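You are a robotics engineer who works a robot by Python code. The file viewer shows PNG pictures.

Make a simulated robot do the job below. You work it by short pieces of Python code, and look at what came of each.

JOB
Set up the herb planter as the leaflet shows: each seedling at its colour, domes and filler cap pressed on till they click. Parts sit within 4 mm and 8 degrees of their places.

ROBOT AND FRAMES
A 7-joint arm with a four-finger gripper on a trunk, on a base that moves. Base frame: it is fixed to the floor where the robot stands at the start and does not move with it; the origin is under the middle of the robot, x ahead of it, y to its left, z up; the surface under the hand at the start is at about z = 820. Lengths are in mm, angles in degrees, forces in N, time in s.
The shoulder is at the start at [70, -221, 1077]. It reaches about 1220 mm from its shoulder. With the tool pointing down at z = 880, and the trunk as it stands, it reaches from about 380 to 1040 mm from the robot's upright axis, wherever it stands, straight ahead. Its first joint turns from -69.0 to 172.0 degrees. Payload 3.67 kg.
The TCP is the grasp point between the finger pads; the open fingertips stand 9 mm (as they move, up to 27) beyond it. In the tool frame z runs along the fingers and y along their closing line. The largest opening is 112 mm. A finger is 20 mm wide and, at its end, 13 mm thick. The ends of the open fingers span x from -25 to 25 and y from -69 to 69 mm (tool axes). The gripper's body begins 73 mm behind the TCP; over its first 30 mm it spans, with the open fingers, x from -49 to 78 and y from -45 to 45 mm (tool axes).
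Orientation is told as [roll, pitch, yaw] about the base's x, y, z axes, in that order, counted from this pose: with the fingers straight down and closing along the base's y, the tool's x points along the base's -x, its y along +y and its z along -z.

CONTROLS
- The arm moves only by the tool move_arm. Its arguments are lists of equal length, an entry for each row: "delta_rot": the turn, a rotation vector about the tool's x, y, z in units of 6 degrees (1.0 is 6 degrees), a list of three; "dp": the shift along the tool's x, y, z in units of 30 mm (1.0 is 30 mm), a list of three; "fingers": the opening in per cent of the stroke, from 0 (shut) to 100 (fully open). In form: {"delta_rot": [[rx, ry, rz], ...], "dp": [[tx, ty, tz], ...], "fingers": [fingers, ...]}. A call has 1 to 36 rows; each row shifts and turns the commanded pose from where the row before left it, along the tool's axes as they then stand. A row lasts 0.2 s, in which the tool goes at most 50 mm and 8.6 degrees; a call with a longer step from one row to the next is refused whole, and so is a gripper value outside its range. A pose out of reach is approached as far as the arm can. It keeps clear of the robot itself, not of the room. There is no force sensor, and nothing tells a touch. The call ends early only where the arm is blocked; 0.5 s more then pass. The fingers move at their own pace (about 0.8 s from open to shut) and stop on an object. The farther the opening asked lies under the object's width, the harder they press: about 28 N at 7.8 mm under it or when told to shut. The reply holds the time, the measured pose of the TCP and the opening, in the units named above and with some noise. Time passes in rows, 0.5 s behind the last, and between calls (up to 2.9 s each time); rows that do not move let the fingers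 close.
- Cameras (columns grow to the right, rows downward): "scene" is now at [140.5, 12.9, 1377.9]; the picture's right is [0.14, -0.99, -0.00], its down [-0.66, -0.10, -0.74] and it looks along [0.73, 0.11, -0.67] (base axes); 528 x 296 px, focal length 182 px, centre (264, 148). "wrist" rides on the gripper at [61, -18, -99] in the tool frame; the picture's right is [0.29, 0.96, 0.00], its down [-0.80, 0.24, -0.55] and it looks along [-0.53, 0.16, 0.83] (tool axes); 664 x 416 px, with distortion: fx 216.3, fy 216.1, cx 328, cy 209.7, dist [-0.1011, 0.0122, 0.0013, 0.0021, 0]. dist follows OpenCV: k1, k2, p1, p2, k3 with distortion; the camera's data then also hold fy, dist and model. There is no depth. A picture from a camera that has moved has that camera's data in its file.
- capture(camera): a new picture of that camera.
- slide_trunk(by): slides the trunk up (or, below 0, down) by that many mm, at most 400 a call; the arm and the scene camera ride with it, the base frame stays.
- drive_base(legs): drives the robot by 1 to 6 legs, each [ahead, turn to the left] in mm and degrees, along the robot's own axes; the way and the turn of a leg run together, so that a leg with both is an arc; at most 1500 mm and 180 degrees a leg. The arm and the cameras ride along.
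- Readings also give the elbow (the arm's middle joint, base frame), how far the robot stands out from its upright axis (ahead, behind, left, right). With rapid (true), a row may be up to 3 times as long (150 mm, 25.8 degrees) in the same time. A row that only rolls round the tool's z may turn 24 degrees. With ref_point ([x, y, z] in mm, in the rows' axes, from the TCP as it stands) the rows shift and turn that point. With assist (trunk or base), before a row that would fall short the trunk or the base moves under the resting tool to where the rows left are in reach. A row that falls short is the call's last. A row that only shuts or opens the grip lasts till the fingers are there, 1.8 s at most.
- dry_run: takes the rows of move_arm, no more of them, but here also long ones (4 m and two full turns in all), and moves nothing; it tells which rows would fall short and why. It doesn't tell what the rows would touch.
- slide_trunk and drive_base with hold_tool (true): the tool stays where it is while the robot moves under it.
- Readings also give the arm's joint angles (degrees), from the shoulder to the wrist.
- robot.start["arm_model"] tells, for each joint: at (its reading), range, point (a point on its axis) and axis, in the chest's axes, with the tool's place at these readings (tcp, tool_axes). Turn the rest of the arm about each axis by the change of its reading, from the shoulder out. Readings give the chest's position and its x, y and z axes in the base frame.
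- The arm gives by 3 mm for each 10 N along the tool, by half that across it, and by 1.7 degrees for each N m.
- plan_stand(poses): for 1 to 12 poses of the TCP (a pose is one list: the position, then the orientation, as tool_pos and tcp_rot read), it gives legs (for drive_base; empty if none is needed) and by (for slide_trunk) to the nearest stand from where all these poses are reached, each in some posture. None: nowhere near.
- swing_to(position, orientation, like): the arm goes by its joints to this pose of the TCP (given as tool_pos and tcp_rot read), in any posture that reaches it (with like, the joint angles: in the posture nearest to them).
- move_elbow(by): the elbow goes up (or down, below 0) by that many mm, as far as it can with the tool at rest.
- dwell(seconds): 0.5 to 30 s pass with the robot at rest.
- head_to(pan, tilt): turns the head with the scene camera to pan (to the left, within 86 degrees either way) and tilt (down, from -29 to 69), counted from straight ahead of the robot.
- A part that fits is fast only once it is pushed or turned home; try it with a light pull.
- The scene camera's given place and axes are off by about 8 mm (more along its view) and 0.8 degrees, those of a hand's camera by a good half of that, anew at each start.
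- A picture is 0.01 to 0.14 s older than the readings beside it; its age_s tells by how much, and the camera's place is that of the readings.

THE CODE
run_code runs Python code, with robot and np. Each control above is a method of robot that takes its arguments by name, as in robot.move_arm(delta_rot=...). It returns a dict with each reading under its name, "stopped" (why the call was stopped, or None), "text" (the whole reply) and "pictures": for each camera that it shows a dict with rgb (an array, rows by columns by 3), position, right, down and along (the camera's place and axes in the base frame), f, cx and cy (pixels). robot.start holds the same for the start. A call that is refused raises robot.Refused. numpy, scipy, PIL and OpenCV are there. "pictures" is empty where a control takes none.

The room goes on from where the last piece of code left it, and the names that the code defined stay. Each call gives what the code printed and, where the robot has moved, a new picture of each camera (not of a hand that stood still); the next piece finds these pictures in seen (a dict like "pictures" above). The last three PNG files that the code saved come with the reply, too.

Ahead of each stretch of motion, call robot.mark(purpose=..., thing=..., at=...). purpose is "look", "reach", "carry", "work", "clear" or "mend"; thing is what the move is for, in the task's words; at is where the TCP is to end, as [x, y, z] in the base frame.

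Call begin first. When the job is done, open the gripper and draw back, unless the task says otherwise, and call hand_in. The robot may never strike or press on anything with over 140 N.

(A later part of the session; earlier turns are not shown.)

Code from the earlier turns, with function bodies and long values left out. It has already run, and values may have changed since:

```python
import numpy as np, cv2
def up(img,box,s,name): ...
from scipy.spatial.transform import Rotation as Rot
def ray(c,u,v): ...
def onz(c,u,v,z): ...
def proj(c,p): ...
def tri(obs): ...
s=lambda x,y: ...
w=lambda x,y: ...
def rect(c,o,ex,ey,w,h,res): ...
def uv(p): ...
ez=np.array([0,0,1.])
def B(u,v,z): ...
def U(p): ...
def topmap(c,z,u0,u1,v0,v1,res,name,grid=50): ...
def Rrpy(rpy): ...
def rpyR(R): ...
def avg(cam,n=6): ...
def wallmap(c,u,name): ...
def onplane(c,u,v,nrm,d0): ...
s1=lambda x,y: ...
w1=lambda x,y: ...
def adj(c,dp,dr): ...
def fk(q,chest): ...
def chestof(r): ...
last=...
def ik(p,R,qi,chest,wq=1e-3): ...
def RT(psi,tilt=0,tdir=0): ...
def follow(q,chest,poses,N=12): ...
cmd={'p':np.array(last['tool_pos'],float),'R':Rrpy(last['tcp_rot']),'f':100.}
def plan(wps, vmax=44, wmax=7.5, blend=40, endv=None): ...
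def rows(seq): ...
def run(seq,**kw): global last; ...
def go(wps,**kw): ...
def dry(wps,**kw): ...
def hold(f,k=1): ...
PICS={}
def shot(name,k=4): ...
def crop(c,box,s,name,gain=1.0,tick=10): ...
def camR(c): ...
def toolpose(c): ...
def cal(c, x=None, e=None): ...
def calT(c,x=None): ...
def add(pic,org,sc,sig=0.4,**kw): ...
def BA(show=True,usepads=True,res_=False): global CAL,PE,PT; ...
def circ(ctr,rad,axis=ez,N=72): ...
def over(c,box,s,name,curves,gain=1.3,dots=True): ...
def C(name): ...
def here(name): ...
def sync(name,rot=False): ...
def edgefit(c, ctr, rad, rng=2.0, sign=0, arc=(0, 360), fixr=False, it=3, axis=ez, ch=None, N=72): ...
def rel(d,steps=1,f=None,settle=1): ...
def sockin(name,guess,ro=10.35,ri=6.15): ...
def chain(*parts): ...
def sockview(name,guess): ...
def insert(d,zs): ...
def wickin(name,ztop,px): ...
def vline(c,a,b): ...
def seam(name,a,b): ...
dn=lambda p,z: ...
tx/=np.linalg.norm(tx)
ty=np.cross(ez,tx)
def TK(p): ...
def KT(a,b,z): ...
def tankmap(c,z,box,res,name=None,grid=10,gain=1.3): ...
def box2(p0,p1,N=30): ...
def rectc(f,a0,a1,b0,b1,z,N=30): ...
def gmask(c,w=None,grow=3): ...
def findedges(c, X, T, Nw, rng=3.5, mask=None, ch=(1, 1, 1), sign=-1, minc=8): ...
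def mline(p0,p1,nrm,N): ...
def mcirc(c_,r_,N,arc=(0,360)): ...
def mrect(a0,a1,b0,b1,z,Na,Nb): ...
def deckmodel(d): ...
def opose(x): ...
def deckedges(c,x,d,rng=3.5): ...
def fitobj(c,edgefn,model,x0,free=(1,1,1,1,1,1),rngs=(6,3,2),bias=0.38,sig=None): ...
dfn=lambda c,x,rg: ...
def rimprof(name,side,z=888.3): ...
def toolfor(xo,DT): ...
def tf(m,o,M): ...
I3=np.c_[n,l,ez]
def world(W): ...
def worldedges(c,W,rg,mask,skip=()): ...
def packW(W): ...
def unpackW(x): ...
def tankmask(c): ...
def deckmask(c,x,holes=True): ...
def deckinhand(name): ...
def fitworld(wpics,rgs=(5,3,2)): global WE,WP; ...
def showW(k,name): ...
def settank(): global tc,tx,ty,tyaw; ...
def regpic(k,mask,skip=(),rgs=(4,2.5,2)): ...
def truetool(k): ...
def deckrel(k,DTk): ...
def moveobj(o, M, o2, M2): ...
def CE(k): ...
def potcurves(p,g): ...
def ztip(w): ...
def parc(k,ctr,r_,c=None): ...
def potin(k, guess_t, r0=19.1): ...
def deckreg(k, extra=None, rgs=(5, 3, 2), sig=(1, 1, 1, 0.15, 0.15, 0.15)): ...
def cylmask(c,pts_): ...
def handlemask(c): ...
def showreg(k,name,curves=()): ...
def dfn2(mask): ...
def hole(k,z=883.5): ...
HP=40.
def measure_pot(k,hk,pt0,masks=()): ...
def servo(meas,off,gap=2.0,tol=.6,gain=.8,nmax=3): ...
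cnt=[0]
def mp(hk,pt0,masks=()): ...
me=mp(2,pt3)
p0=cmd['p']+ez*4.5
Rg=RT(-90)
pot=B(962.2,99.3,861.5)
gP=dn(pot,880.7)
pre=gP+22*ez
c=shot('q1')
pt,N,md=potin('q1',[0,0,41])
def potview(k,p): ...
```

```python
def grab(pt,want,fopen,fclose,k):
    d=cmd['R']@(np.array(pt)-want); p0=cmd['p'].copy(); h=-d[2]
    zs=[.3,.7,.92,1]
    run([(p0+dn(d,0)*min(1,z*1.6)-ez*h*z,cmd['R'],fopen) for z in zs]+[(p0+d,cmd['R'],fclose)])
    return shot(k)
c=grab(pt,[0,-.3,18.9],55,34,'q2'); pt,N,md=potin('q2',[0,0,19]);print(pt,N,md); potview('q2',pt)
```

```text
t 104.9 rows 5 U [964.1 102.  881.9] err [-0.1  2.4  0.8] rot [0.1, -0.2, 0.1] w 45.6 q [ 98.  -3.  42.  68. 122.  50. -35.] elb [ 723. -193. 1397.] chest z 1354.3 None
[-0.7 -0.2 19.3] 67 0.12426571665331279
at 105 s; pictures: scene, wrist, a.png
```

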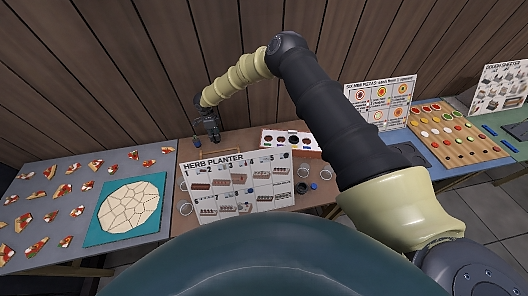

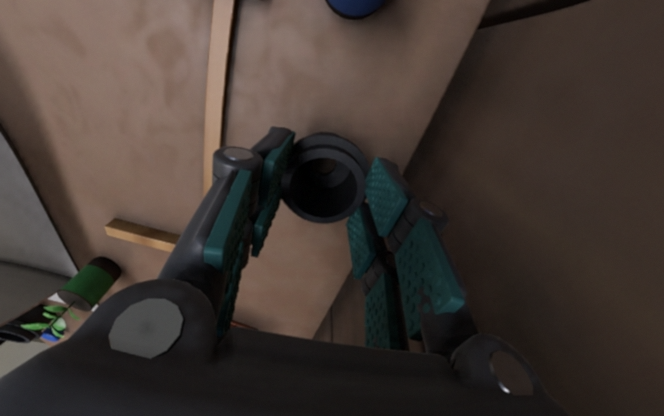

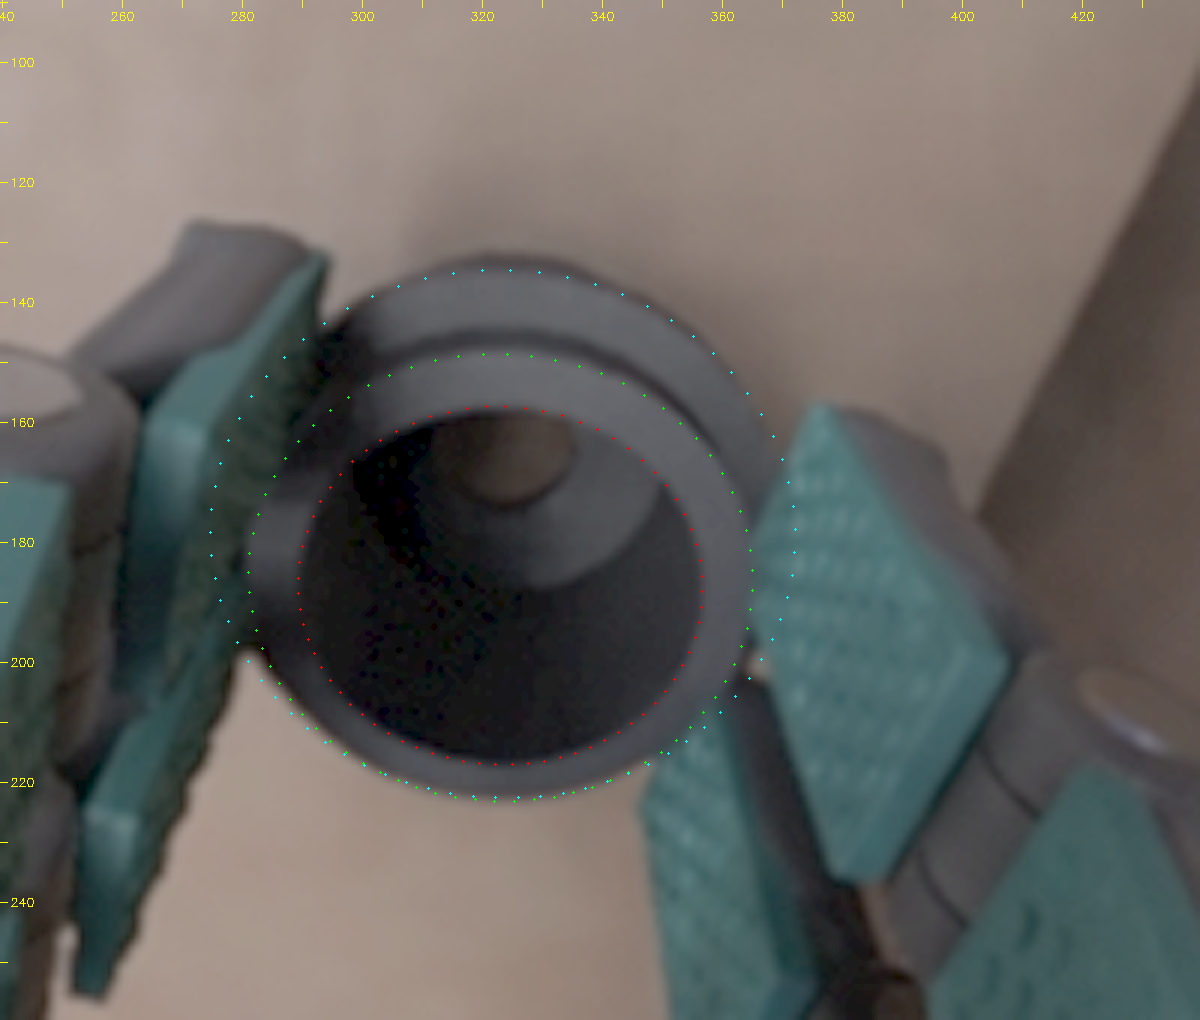

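```python
def holepts(k,r_=29.5,z0=883.5,z1=898): return lambda c:cylmask(c,[circ(hole(k,z0),r_),circ(hole(k,z1),24.5)])
def carry_to(tgt,Rp,f,zc,via=(),**kw):
    p0=cmd['p'].copy()
    return run(chain(('go',[(dn(p0,zc),None,None)]+list(via)+[(dn(tgt,zc),Rp,None),(tgt+ez*9,Rp,None)],dict(blend=28,**kw)),[(tgt+ez*3.5,Rp,f),(tgt,Rp,f)]))
def enter(me,bias,f,depth=3.,tol=.55):
    # me() gives the offset of the part's lower end from the mouth; returns the offset once it is in
    off=me()-bias
    for i in range(3):
        if np.hypot(*off[:2])<tol and off[2]<4.5: break
        h=max(0,off[2]-2.0)*(1 if i else .9);d=-dn(off,0)*(.9 if i==0 else .7);p0=cmd['p'].copy()
        run([(p0+d*.5-ez*h*.5,cmd['R'],f),(p0+d-ez*h,cmd['R'],f)] if h>2 else [(p0+d-ez*h,cmd['R'],f)]);off=me()-bias
    p0=cmd['p'].copy();h=off[2]+depth;d=-dn(off,0)*.6
    run([(p0+d-ez*h*.5,cmd['R'],f),(p0+d-ez*h,cmd['R'],f)]);off=me()-bias
    return off
BP=-0.6*ty
Rp=RT(-18); tgt=hole(0)+ez*(8+HP)-Rp@pt+BP-B(-1.3,.8,0)
robot.mark(purpose="carry",thing="second pot",at=(tgt-34*ez).tolist())
carry_to(tgt,Rp,34,985)
me=mp(0,pt,[holepts(2)])
off=enter(me,BP,34)
showreg('m%d'%cnt[0],'a.png',[circ(hole(0),24.4)])
```

```text
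t 108.6 rows 16 U [ 866.5 -182.8  950.6] err [-1.1  1.  -0.2] rot [0.22, 0.03, 0.3] w 45.6 q [ 109.   30.   40.  101.  102.   48. -103.] elb [ 652. -478. 1485.] chest z 1358.4 None
reg m7 [0.68, -0.12, 0.55, 0.12, -0.01, -0.02] 122 178 0.15
 pot in tool [-0.7 -0.3 19.1] off(a,b,z) [1.  0.4 8.2] true-cmd [-0.7 -0.6 -0. ]
t 109.4 rows 2 U [ 867.9 -180.6  944.9] err [ 0.8  2.1 -0.3] rot [0.22, 0.03, 0.3] w 45.6 q [ 109.   29.   40.  101.  102.   48. -103.] elb [ 653. -480. 1481.] chest z 1358.4 None
reg m8 [0.13, -0.16, -0.08, 0.04, -0.13, -0.09] 112 166 0.22
 pot in tool [-0.6 -0.3 19. ] off(a,b,z) [-0.9 -0.6  3.3] true-cmd [-0.5  0.4  0.6]
t 110.1 rows 1 U [ 866.4 -182.7  943.4] err [-0.6  0.6 -0.5] rot [0.22, 0.03, 0.3] w 45.6 q [ 109.   29.   40.  101.  102.   48. -103.] elb [ 653. -480. 1481.] chest z 1358.4 None
reg m9 [0.02, -0.19, 1.68, -0.08, -0.15, -0.12] 108 160 0.19
 pot in tool [-0.6 -0.3 19. ] off(a,b,z) [ 0.3 -0.8  1.7] true-cmd [-0.9 -0.1  0.2]
t 110.9 rows 2 U [ 865.9 -182.3  939. ] err [-1.2  0.9 -0.3] rot [0.19, -0.06, 0.2] w 45.6 q [ 108.   29.   40.  101.  102.   48. -102.] elb [ 654. -475. 1475.] chest z 1358.4 None
reg m10 [0.6, 0.07, 0.93, -0.05, -0.1, 0.01] 103 153 0.16
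 pot in tool [-0.6 -0.3 19.1] off(a,b,z) [-0.6 -0.4 -2.8] true-cmd [-0.4  0.5  0.5]
at 111 s; pictures: scene, wrist, a.png
```

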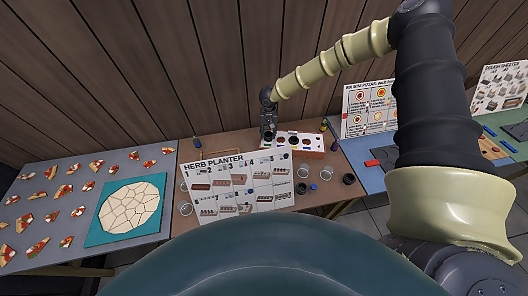

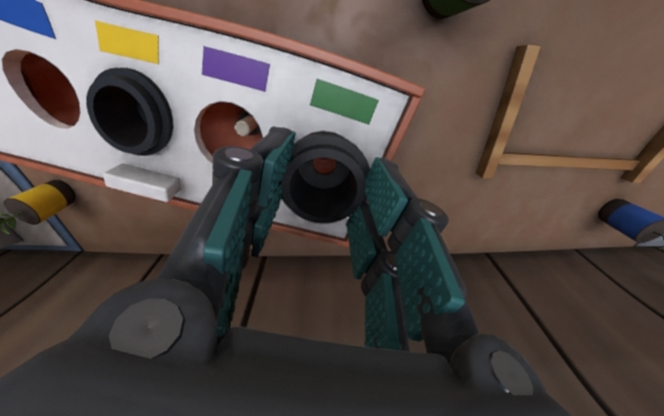

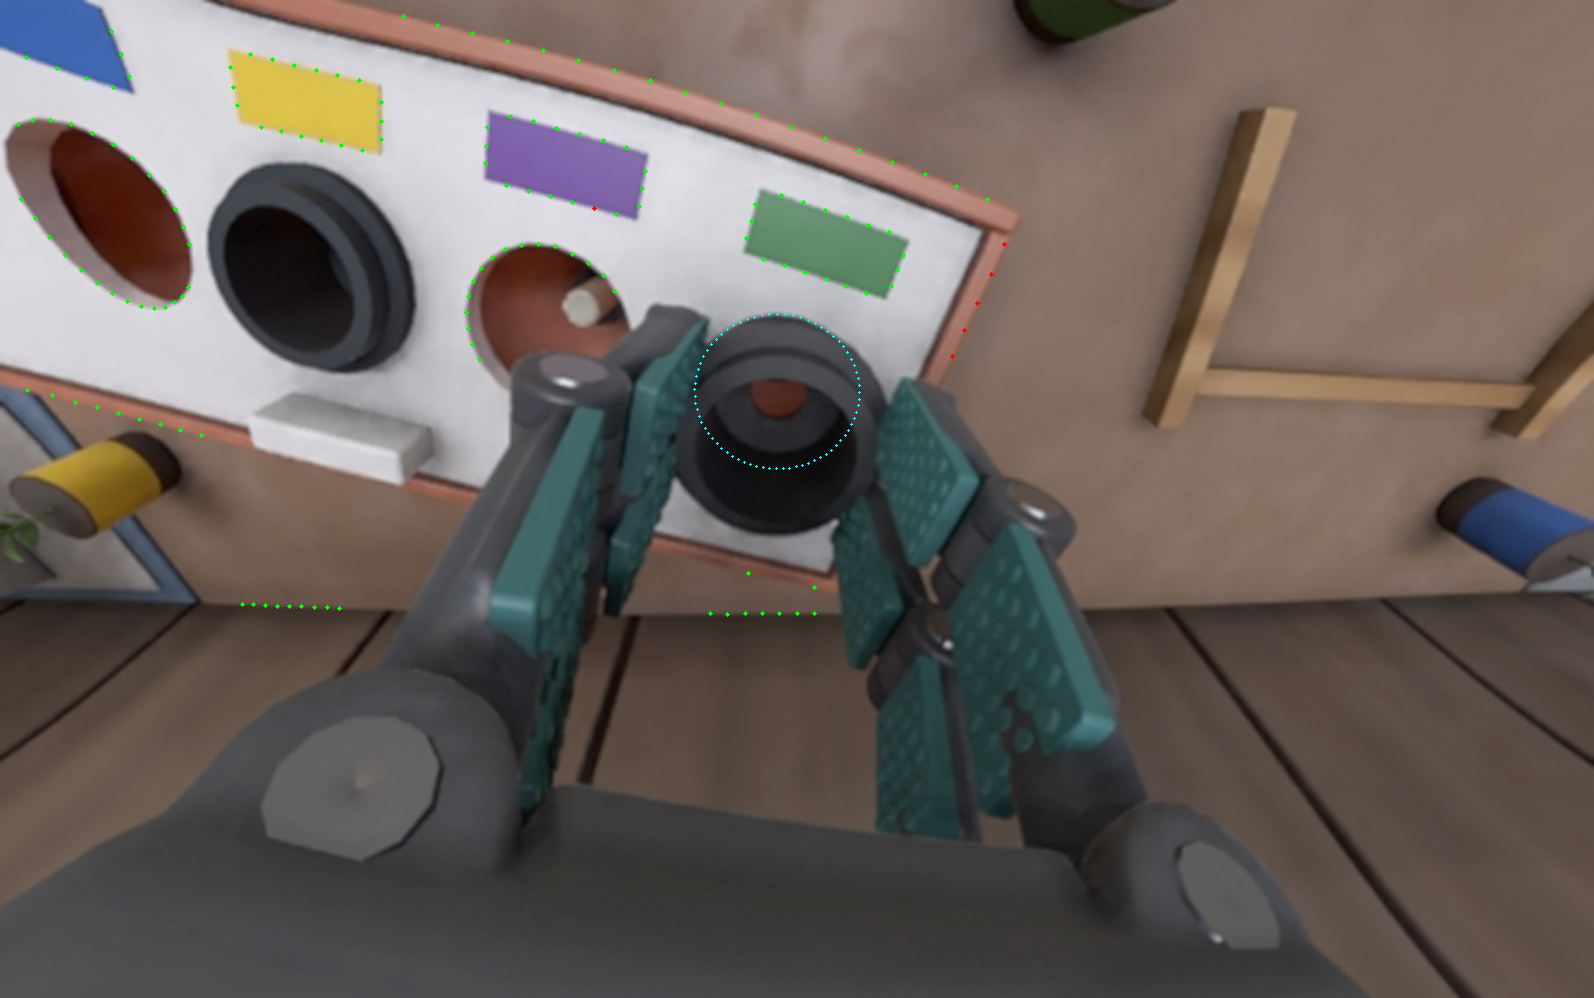

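```python
robot.mark(purpose="work",thing="second pot into its hole",at=(cmd['p']-24*ez).tolist())
p0=cmd['p']+tx*.2
run([(p0-ez*z,cmd['R'],34) for z in (5,12,18,22,24.5)])
off=me()
crop(PICS['m%d'%cnt[0]],(240,100,420,250),6,'a.png',1.8);
```

```text
t 112.2 rows 5 U [ 866.7 -182.2  915.9] err [-0.4  1.1  1.1] rot [0.06, -0.13, 0.4] w 45.6 q [ 106.   29.   39.  100.  101.   46. -102.] elb [ 659. -469. 1463.] chest z 1358.5 None
reg m11 [-1.36, -0.1, -0.89, -0.04, -0.14, -0.1] 82 127 0.23
 pot in tool [-0.7 -0.3 19.1] off(a,b,z) [ -0.5  -0.6 -26. ] true-cmd [-0.7  0.6  1.8]
at 112 s; pictures: scene, wrist, a.png
```

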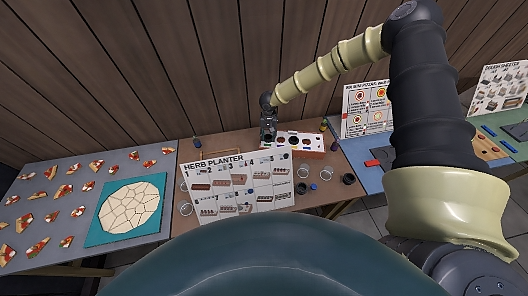

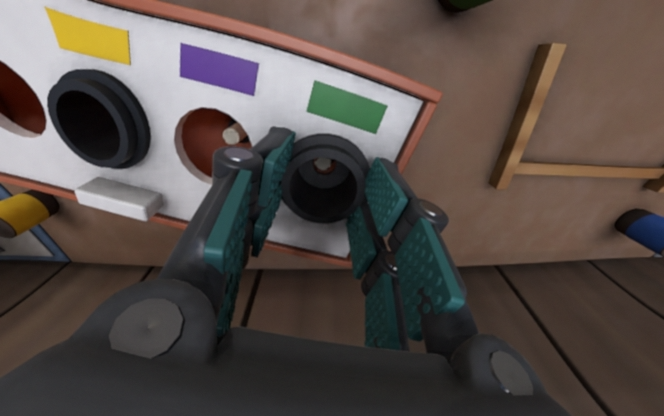

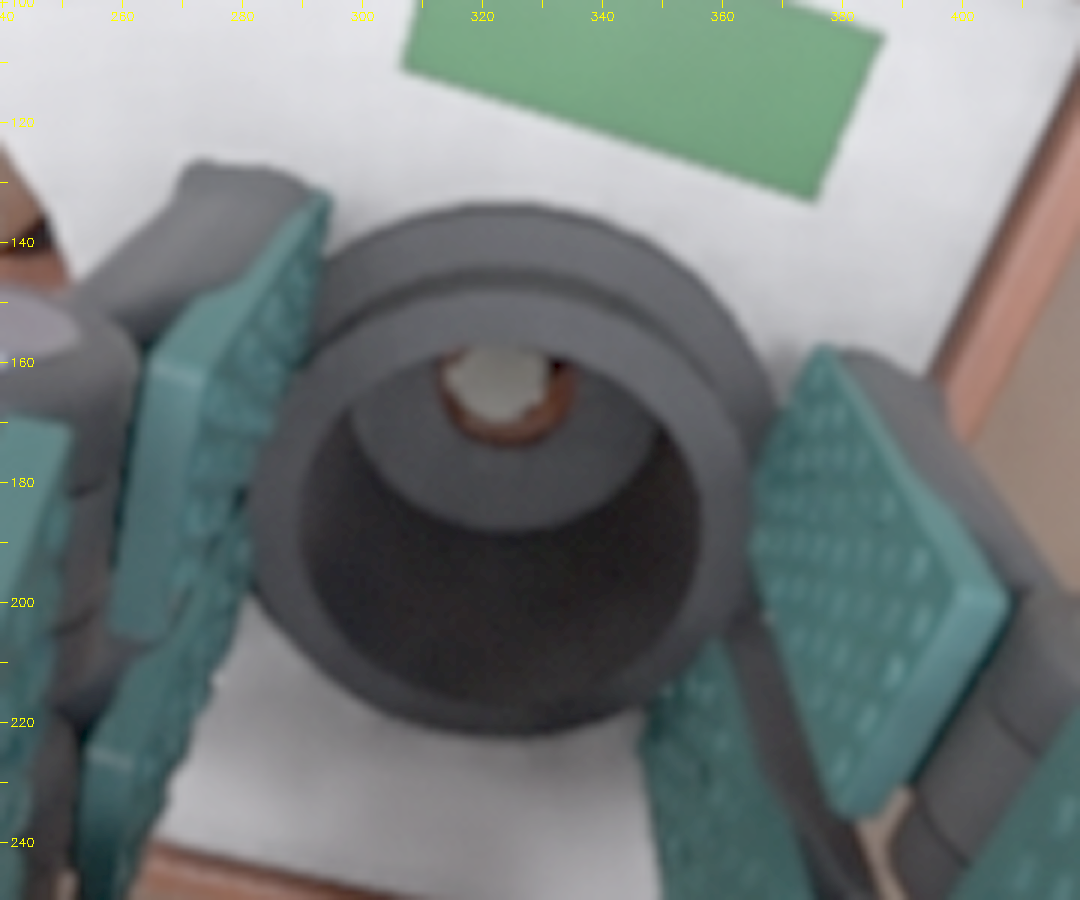

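```python
def handpts(w):
    zt=ztip(w);Pq=[]
    def bx(x,y,z,k=3): return [(a,b,c) for a in np.linspace(*x,k) for b in np.linspace(*y,k) for c in np.linspace(*z,k+2)]
    for s_ in(1,-1):
        Pq+=bx((-25,25),(s_*w/2,s_*(w/2+14)),(zt-45,zt))+bx((-27,27),(s_*(w/2+3),s_*(w/2+22)),(zt-58,zt-40))
    Pq+=bx((-28,28),(-45,45),(-155,-70),5)+bx((-49,-28),(-25,25),(-150,-90))+bx((42,80),(-38,3),(-130,-80),4)+bx((28,50),(-22,5),(-150,-115))
    t=np.linspace(0,2*np.pi,12,endpoint=False)
    Pq+=[(35*np.cos(a),35*np.sin(a),z) for a in t for z in(-160,-180)]+[(45*np.cos(a)*np.cos(b),45*np.sin(a)*np.cos(b),-221+45*np.sin(b)) for a in t for b in(-.8,-.4,0,.4,.8)]
    return np.array(Pq)
LEAF=[(505,-229,193)]
def dleaf(Uq):
    out=[]
    for u0,v0,v1 in LEAF:
        s_=(Uq[:,0]-u0)*.506+(Uq[:,2]-820)*.8625;t_=(Uq[:,0]-u0)*.8625-(Uq[:,2]-820)*.506
        out.append(np.sqrt(np.maximum(0,np.maximum(-s_,s_-303))**2+np.maximum(0,np.maximum(-t_-1,t_-6))**2+np.maximum(0,np.maximum(v0-Uq[:,1],Uq[:,1]-v1))**2))
    return np.min(out,0)
def clearance(seq):
    q=np.array(last['joint angles']);ch=chestof(last);best=(1e9,);bw=1e9;bf=(1e9,);p0,R0_=cmd['p'],cmd['R']
    for i,(p,R,f) in enumerate(seq):
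        for pp,RR in(((p+p0)/2,Rot.from_matrix([R,R0_]).mean().as_matrix()),(p,R)):
            H=handpts(max(f*1.123,0));Uq=(H@RR.T+pp)@I3;d=dleaf(Uq);bw=min(bw,1033-Uq[:,0].max())
            if d.min()<best[0]:best=(d.min().round(),i,H[d.argmin()].round().tolist())
        q,e=ik(p,R,q,ch);pts=fk(q,ch)[2];d=dleaf(np.vstack([np.linspace(pts[5],pts[3],20),np.linspace(pts[3],pts[1],10)])@I3).min()-50
        if d<bf[0]:bf=(round(d),i)
        p0,R0_=p,R
    print('leaflet: hand',best,'arm',bf,'wall',round(bw),'q end',q.round(),'rows',len(seq))
Rg=RT(-76); pot=B(570.2,-278.6,861.5); gP=dn(pot,880.7); pre=gP+22*ez
p0=cmd['p']+ez*1.5
sq=chain([(p0,cmd['R'],52)],('go',[(dn(p0,970),None,None),(B(740,-335,975),RT(-35),57),(B(580,-325,965),RT(-70),57),(pre+B(0,-5,15),Rg,57)]),[(pre+ez*6,Rg,57),(pre,Rg,57)])
clearance(sq+[(gP,Rg,55)]);print(robot.dry_run(**rows(sq))['text'])
```

```text
leaflet: hand (np.float64(12.0), 17, [28.0, 45.0, -112.0]) arm (49, 17) wall 112 q end [108.  49.  27. 135.  59.  49. -13.] rows 18
every row is in reach
at 112 s; pictures: scene, wrist
```

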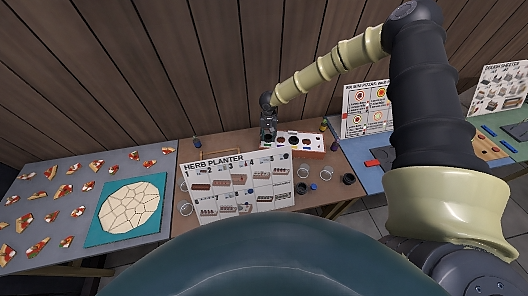

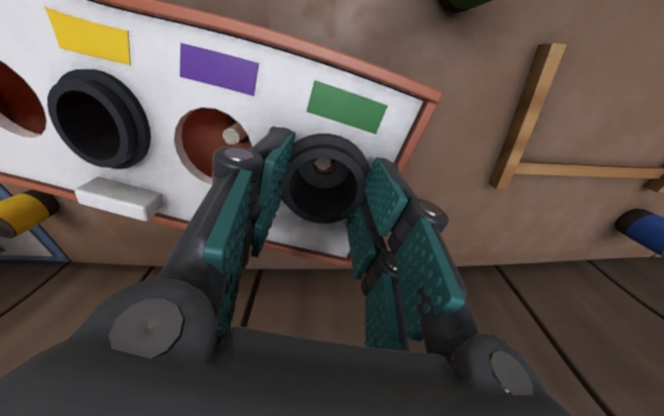

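```python
robot.mark(purpose="clear",thing="second pot",at=(cmd['p']+50*ez).tolist())
run([(p0,cmd['R'],34),(p0,cmd['R'],52)])
robot.mark(purpose="reach",thing="third pot",at=gP.tolist())
run(sq[1:-1])
c=shot('r1'); print(U(toolpose(c)[0]),U(pre))
pt,N,md=potin('r1',cmd['R'].T@(pot-toolpose(c)[0]));print(pt,N,md);potview('r1',pt)
```

```text
t 113.0 rows 2 U [ 866.7 -181.8  916.5] err [-0.3  1.5  0.2] rot [0.16, -0.16, 0.4] w 58.9 q [ 106.   29.   39.  100.  101.   46. -102.] elb [ 659. -469. 1463.] chest z 1358.4 None
t 116.5 rows 15 U [ 569.2 -279.5  908.8] err [-1.  -0.9  0.1] rot [0.24, -0.15, -0.1] w 63.4 q [112.  51.  27. 138.  62.  50. -14.] elb [ 532. -633. 1455.] chest z 1355.3 None
[ 569.1 -280.5  909.2] [ 570.2 -278.6  902.7]
[ 2.   0.7 45. ] 72 0.11472852950591053
at 116 s; pictures: scene, wrist, a.png
```

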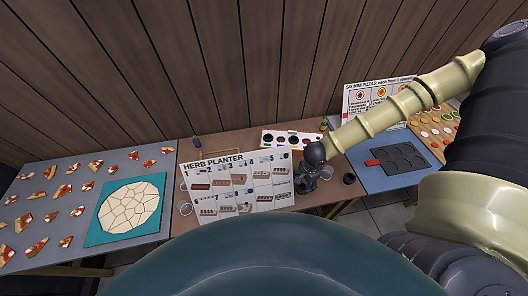

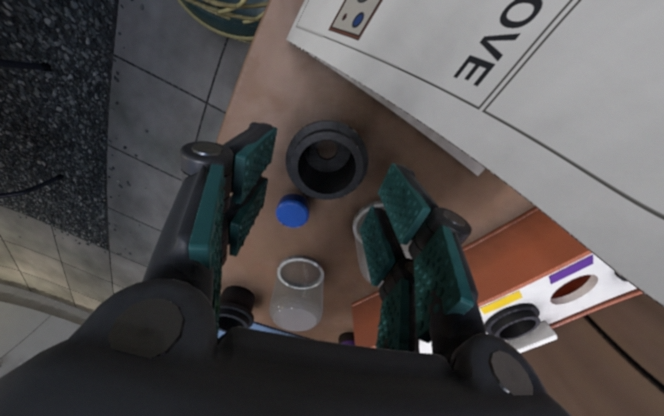

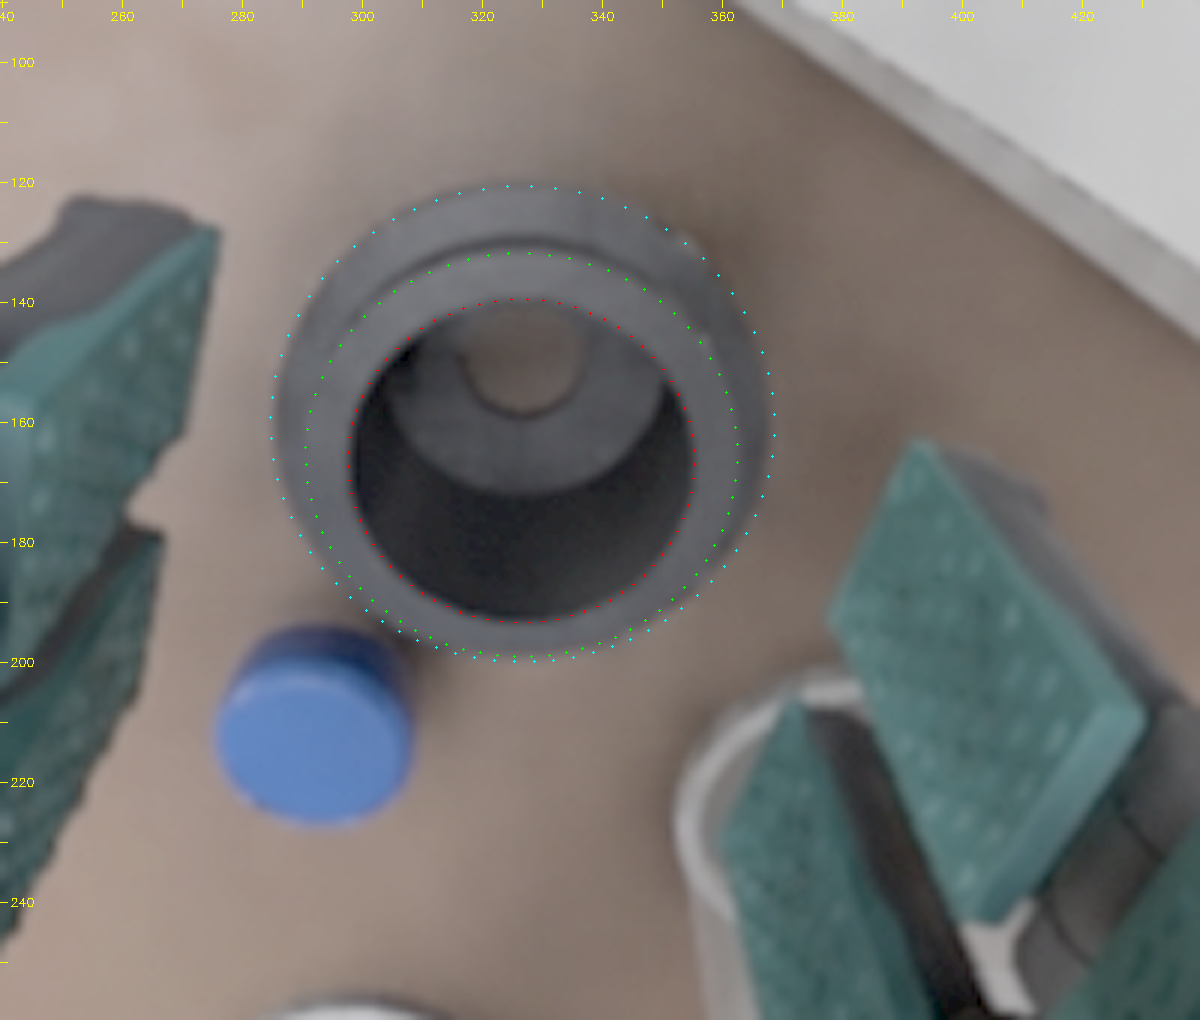

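```python
c=grab(pt,[0.3,-.2,18.9],55,34,'r2'); pt,N,md=potin('r2',[0,0,19]);print(pt,N,md); potview('r2',pt)
Rp=RT(-18); tgt=hole(1)+ez*(8+HP)-Rp@pt+BP-B(-0.8,.3,0)
p0=cmd['p'].copy()
sq=chain(('go',[(p0+B(0,-8,45),None,None),(B(575,-335,975),RT(-70),None),(B(740,-335,985),RT(-30),None),(dn(tgt,985),Rp,None),(tgt+ez*9,Rp,None)],dict(blend=28)),[(tgt+ez*3.5,Rp,34),(tgt,Rp,34)])
clearance([(p,R,42) for p,R,f in sq])
```

```text
t 118.1 rows 5 U [ 569.4 -276.7  882.2] err [-1.2  0.1 -0.4] rot [0.32, -0.02, -0.1] w 45.8 q [108.  50.  28. 136.  59.  49. -13.] elb [ 547. -628. 1432.] chest z 1358.6 None
[-0.5 -0.2 19. ] 72 0.062499480264732135
leaflet: hand (np.float64(11.0), 0, [28.0, 45.0, -98.0]) arm (59, 0) wall 132 q end [ 113.   34.   35.  105.  102.   46. -106.] rows 15
at 118 s; pictures: scene, wrist, a.png
```

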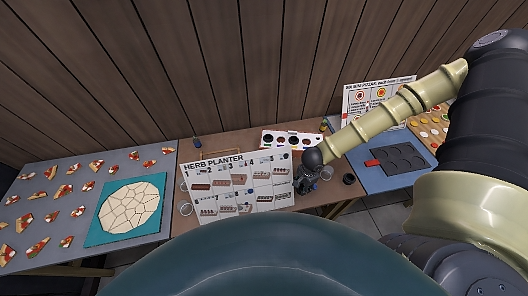

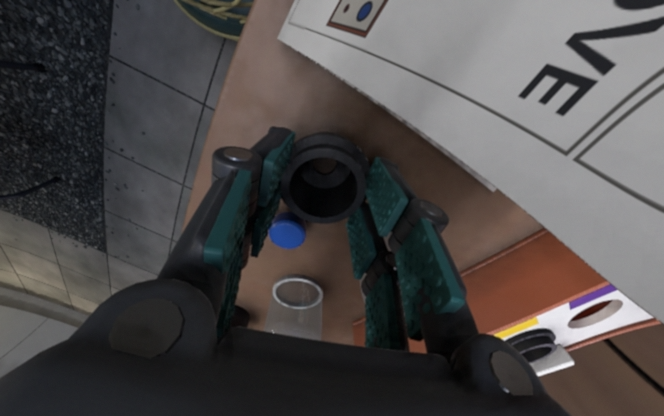

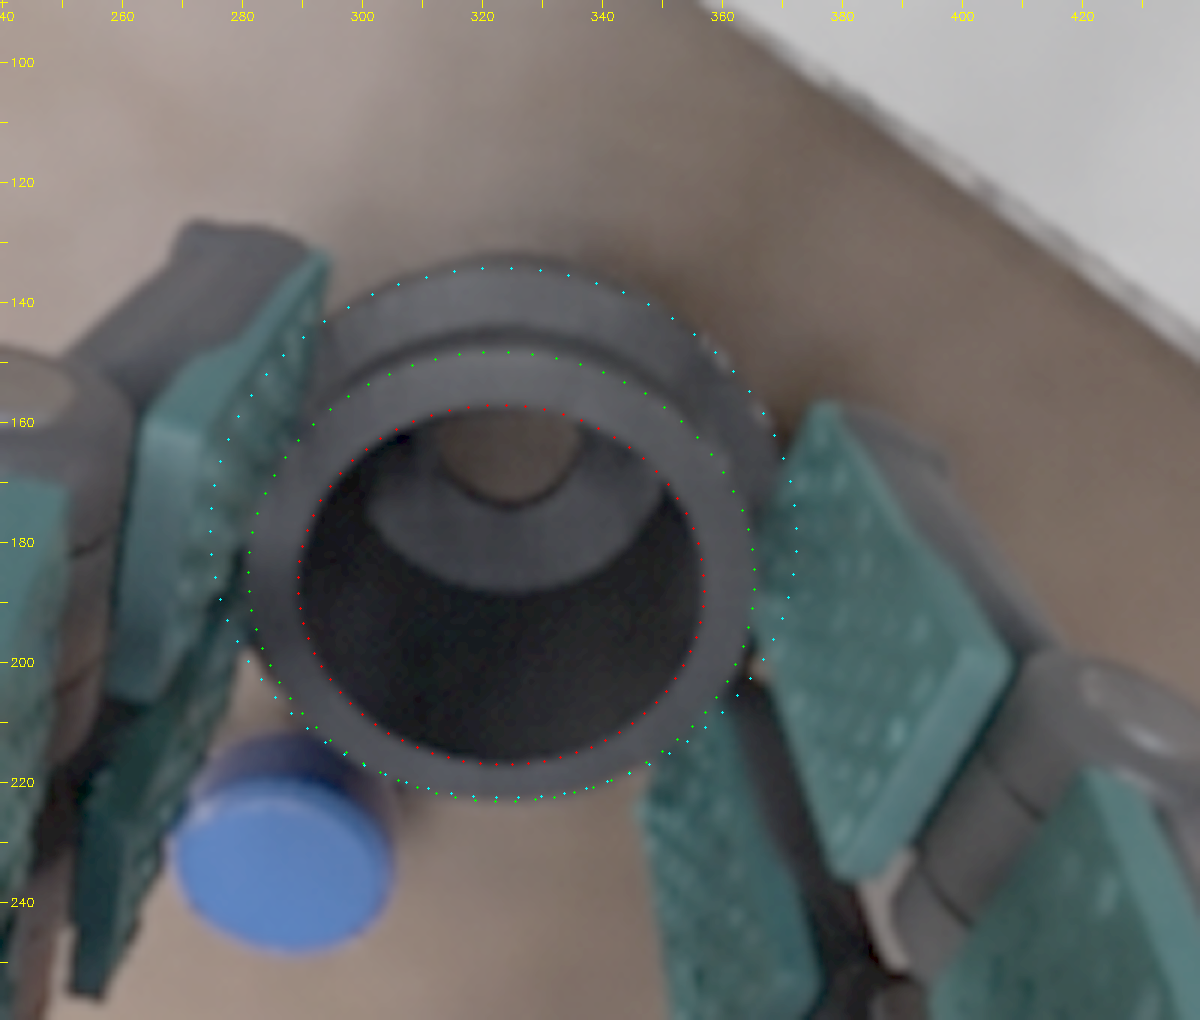

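```python
def enter(me,bias,f,depth=3.,tol=.6):
    off=me()-bias
    for i in range(3):
        if np.hypot(*off[:2])<tol and off[2]<4.5: break
        h=max(0,off[2]-2.0);d=-dn(off,0)*(.6 if i==0 else .5);p0=cmd['p'].copy()
        run([(p0+d*.5-ez*h*.55,cmd['R'],f),(p0+d-ez*h,cmd['R'],f)] if h>2 else [(p0+d-ez*h,cmd['R'],f)]);off=me()-bias
    p0=cmd['p'].copy();h=off[2]+depth;d=-dn(off,0)*.5
    run([(p0+d-ez*h*.5,cmd['R'],f),(p0+d-ez*h,cmd['R'],f)]);off=me()-bias
    return off
robot.mark(purpose="carry",thing="third pot",at=(tgt-34*ez).tolist())
run(sq)
me=mp(1,pt,[holepts(2),holepts(0)])
off=enter(me,BP,34)
if off[2]<-2.2:
    robot.mark(purpose="work",thing="third pot into its hole",at=(cmd['p']-24*ez).tolist())
    p0=cmd['p'].copy();D=27.3+off[2]
    run([(p0-ez*z*D,cmd['R'],34) for z in (.2,.5,.75,.9,1)]);off=me()
crop(PICS['m%d'%cnt[0]],(240,100,420,250),6,'a.png',1.8);
```

```text
t 121.5 rows 15 U [ 845.7 -248.2  949.8] err [-0.9 -0.  -0.7] rot [0.32, -0.31, 0.1] w 45.8 q [ 113.   35.   35.  105.  101.   46. -106.] elb [ 617. -521. 1500.] chest z 1355.6 None
reg m12 [-0.19, -1.42, 0.94, 0.02, -0.11, -0.05] 129 198 0.23
 pot in tool [-0.5 -0.3 18.9] off(a,b,z) [-0.6 -1.2  8.6] true-cmd [-1.6  0.9  0.6]
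t 122.3 rows 2 U [ 846.2 -245.5  943. ] err [-0.5  3.1 -0.8] rot [0.22, -0.28, 0.1] w 45.8 q [ 112.   35.   35.  105.  101.   46. -106.] elb [ 622. -522. 1492.] chest z 1355.6 None
reg m13 [-1.08, -0.09, 0.78, 0.02, -0.06, -0.18] 129 195 0.22
 pot in tool [-0.4 -0.3 18.9] off(a,b,z) [-0.4  0.1  2.1] true-cmd [-0.6  0.8  0.7]
t 122.6 rows 1 U [ 847.2 -246.5  943.4] err [ 0.8  2.2 -0.3] rot [0.32, -0.31, 0.1] w 45.8 q [ 112.   35.   35.  105.  101.   46. -106.] elb [ 622. -522. 1492.] chest z 1355.6 None
reg m14 [-0.98, -1.03, -0.32, -0.06, -0.13, -0.02] 129 194 0.22
 pot in tool [-0.5 -0.3 18.9] off(a,b,z) [-0.   0.4  1.7] true-cmd [0.  0.4 0.3]
t 123.0 rows 1 U [ 845.3 -246.8  940.8] err [-0.5  1.7 -2.9] rot [0.13, -0.25, 0.1] w 45.8 q [ 112.   35.   35.  105.  101.   46. -106.] elb [ 622. -522. 1492.] chest z 1355.6 None
reg m15 [-0.16, 0.09, 0.6, 0.01, -0.12, -0.06] 129 194 0.23
 pot in tool [-0.4 -0.3 18.9] off(a,b,z) [ 0.1 -0.1  1.5] true-cmd [-0.   0.3  0.2]
t 123.7 rows 2 U [ 845.3 -247.1  938.6] err [-0.3  1.3 -0.6] rot [0.32, -0.31, 0.0] w 45.8 q [ 112.   35.   35.  104.  101.   45. -105.] elb [ 622. -517. 1492.] chest z 1355.6 None
reg m16 [-0.39, -0.86, 1.24, 0.01, -0.08, -0.02] 129 196 0.25
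 pot in tool [-0.5 -0.3 18.9] off(a,b,z) [ 0.4 -0.7 -2.6] true-cmd [-0.4 -0.   0.6]
t 124.9 rows 5 U [ 845.9 -247.8  915.6] err [0.2 0.6 1.1] rot [0.16, -0.16, 0.1] w 45.8 q [ 110.   34.   35.  103.  100.   44. -105.] elb [ 632. -513. 1475.] chest z 1355.8 None
reg m17 [-0.25, -0.57, -0.33, 0.04, -0.18, -0.05] 120 177 0.27
 pot in tool [-0.4 -0.3 18.9] off(a,b,z) [  1.1  -0.7 -25.9] true-cmd [-0.6 -0.6  2. ]
at 125 s; pictures: scene, wrist, a.png
```

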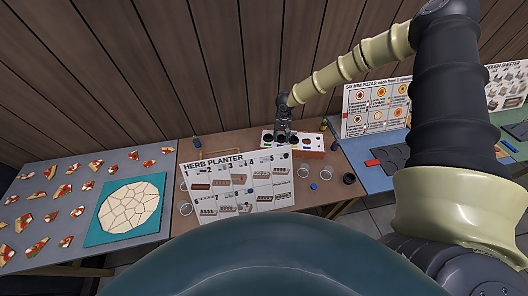

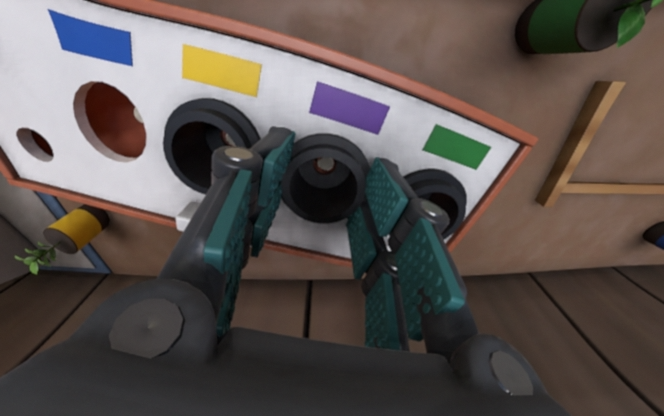

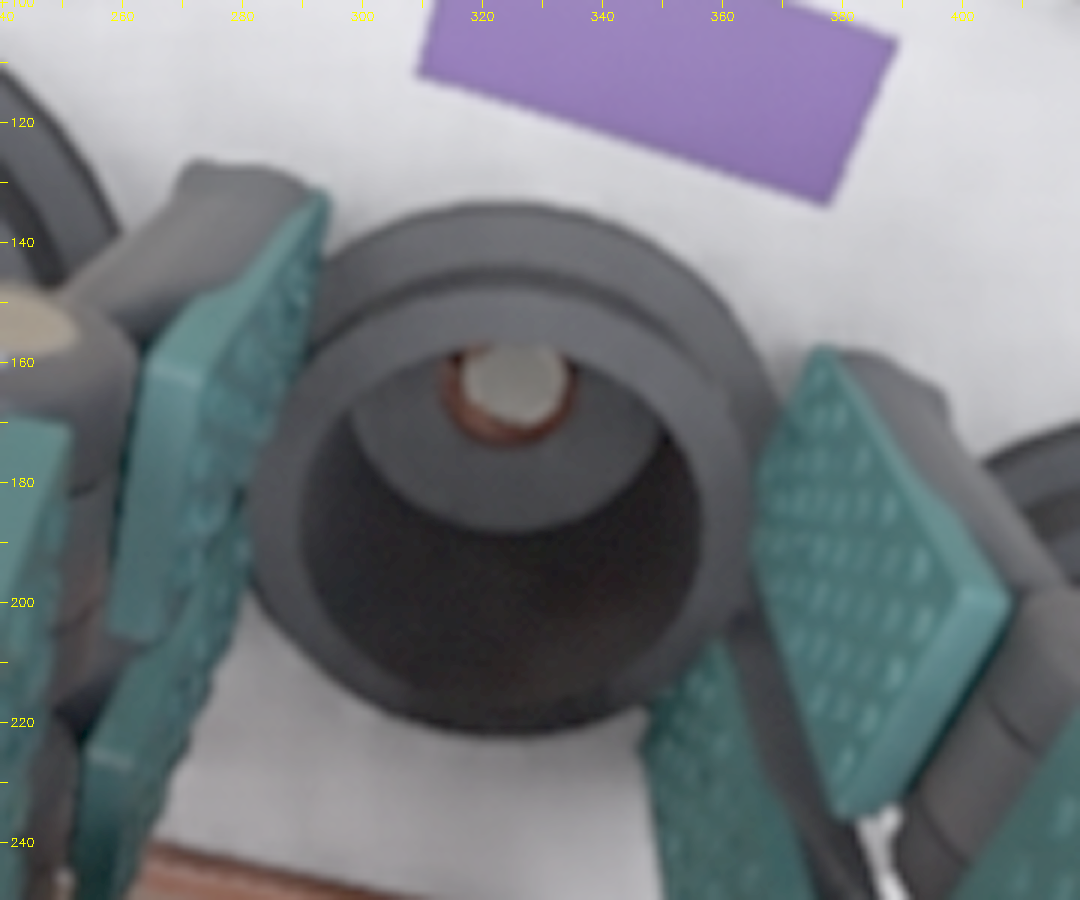

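```python
robot.mark(purpose="clear",thing="third pot",at=(cmd['p']+50*ez).tolist())
p0=cmd['p']+ez*1.8
run([(p0,cmd['R'],34),(p0,cmd['R'],46)])
Rg=RT(-18); pot=B(568.8,-515.2,863); gP=dn(pot,882); pre=gP+24*ez
robot.mark(purpose="reach",thing="fourth pot",at=gP.tolist())
sq=chain(('go',[(dn(p0,970),None,None),(dn(gP,965),Rg,57),(pre+ez*12,Rg,57)]),[(pre+ez*4,Rg,57),(pre,Rg,57)])
clearance(sq);run(sq)
c=shot('s1'); print(U(toolpose(c)[0]),U(pre))
pt,N,md=potin('s1',cmd['R'].T@(pot-toolpose(c)[0]));print(pt,N,md);potview('s1',pt)
```

```text
t 125.6 rows 2 U [ 845.7 -247.8  915.1] err [ 0.   0.7 -1.2] rot [0.16, -0.16, 0.1] w 52.3 q [ 110.   34.   35.  103.   99.   44. -105.] elb [ 631. -515. 1475.] chest z 1355.6 None
leaflet: hand (np.float64(69.0), 3, [80.0, 3.0, -110.0]) arm (130, 4) wall 133 q end [ 157.   80.  -15.  127.   73.   55. -118.] rows 15
t 129.2 rows 15 U [ 567.6 -514.7  904.8] err [-1.2  0.5 -1.2] rot [0.13, -0.25, 0.2] w 63.8 q [ 145.   66.  -12.  127.   74.   40. -112.] elb [ 346. -719. 1499.] chest z 1356.0 None
[ 569.7 -515.1  905.4] [ 568.8 -515.2  906. ]
[-2.1 -3.9 43.3] 72 0.11570775488836299
at 129 s; pictures: scene, wrist, a.png
```

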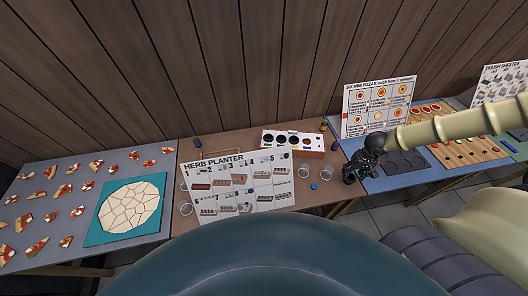

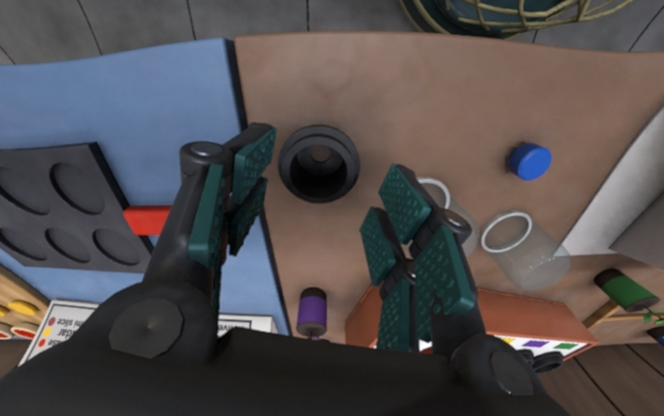

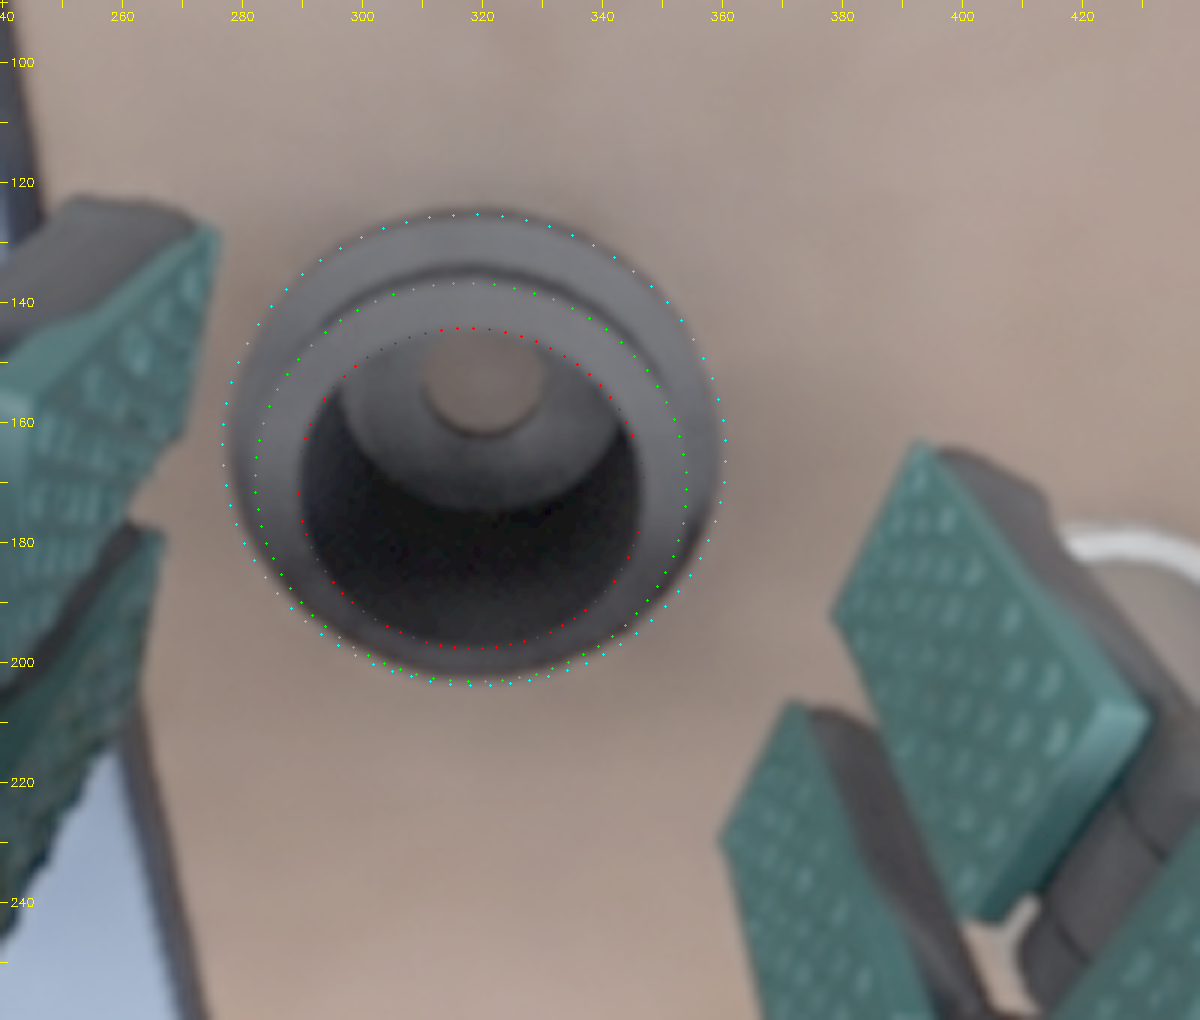

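```python
c=grab(pt,[-0.2,-.4,18.9],55,34,'s2'); pt,N,md=potin('s2',[0,0,19]);print(pt,N,md); potview('s2',pt)
```

```text
t 131.2 rows 5 U [ 569.4 -519.2  882.7] err [-0.1 -0.1  1.1] rot [0.25, -0.19, 0.2] w 45.9 q [ 140.   68.   -8.  125.   72.   40. -112.] elb [ 351. -727. 1481.] chest z 1358.2 None
[-0.6 -0.3 19. ] 68 0.12305679882844217
at 131 s; pictures: scene, wrist, a.png
```

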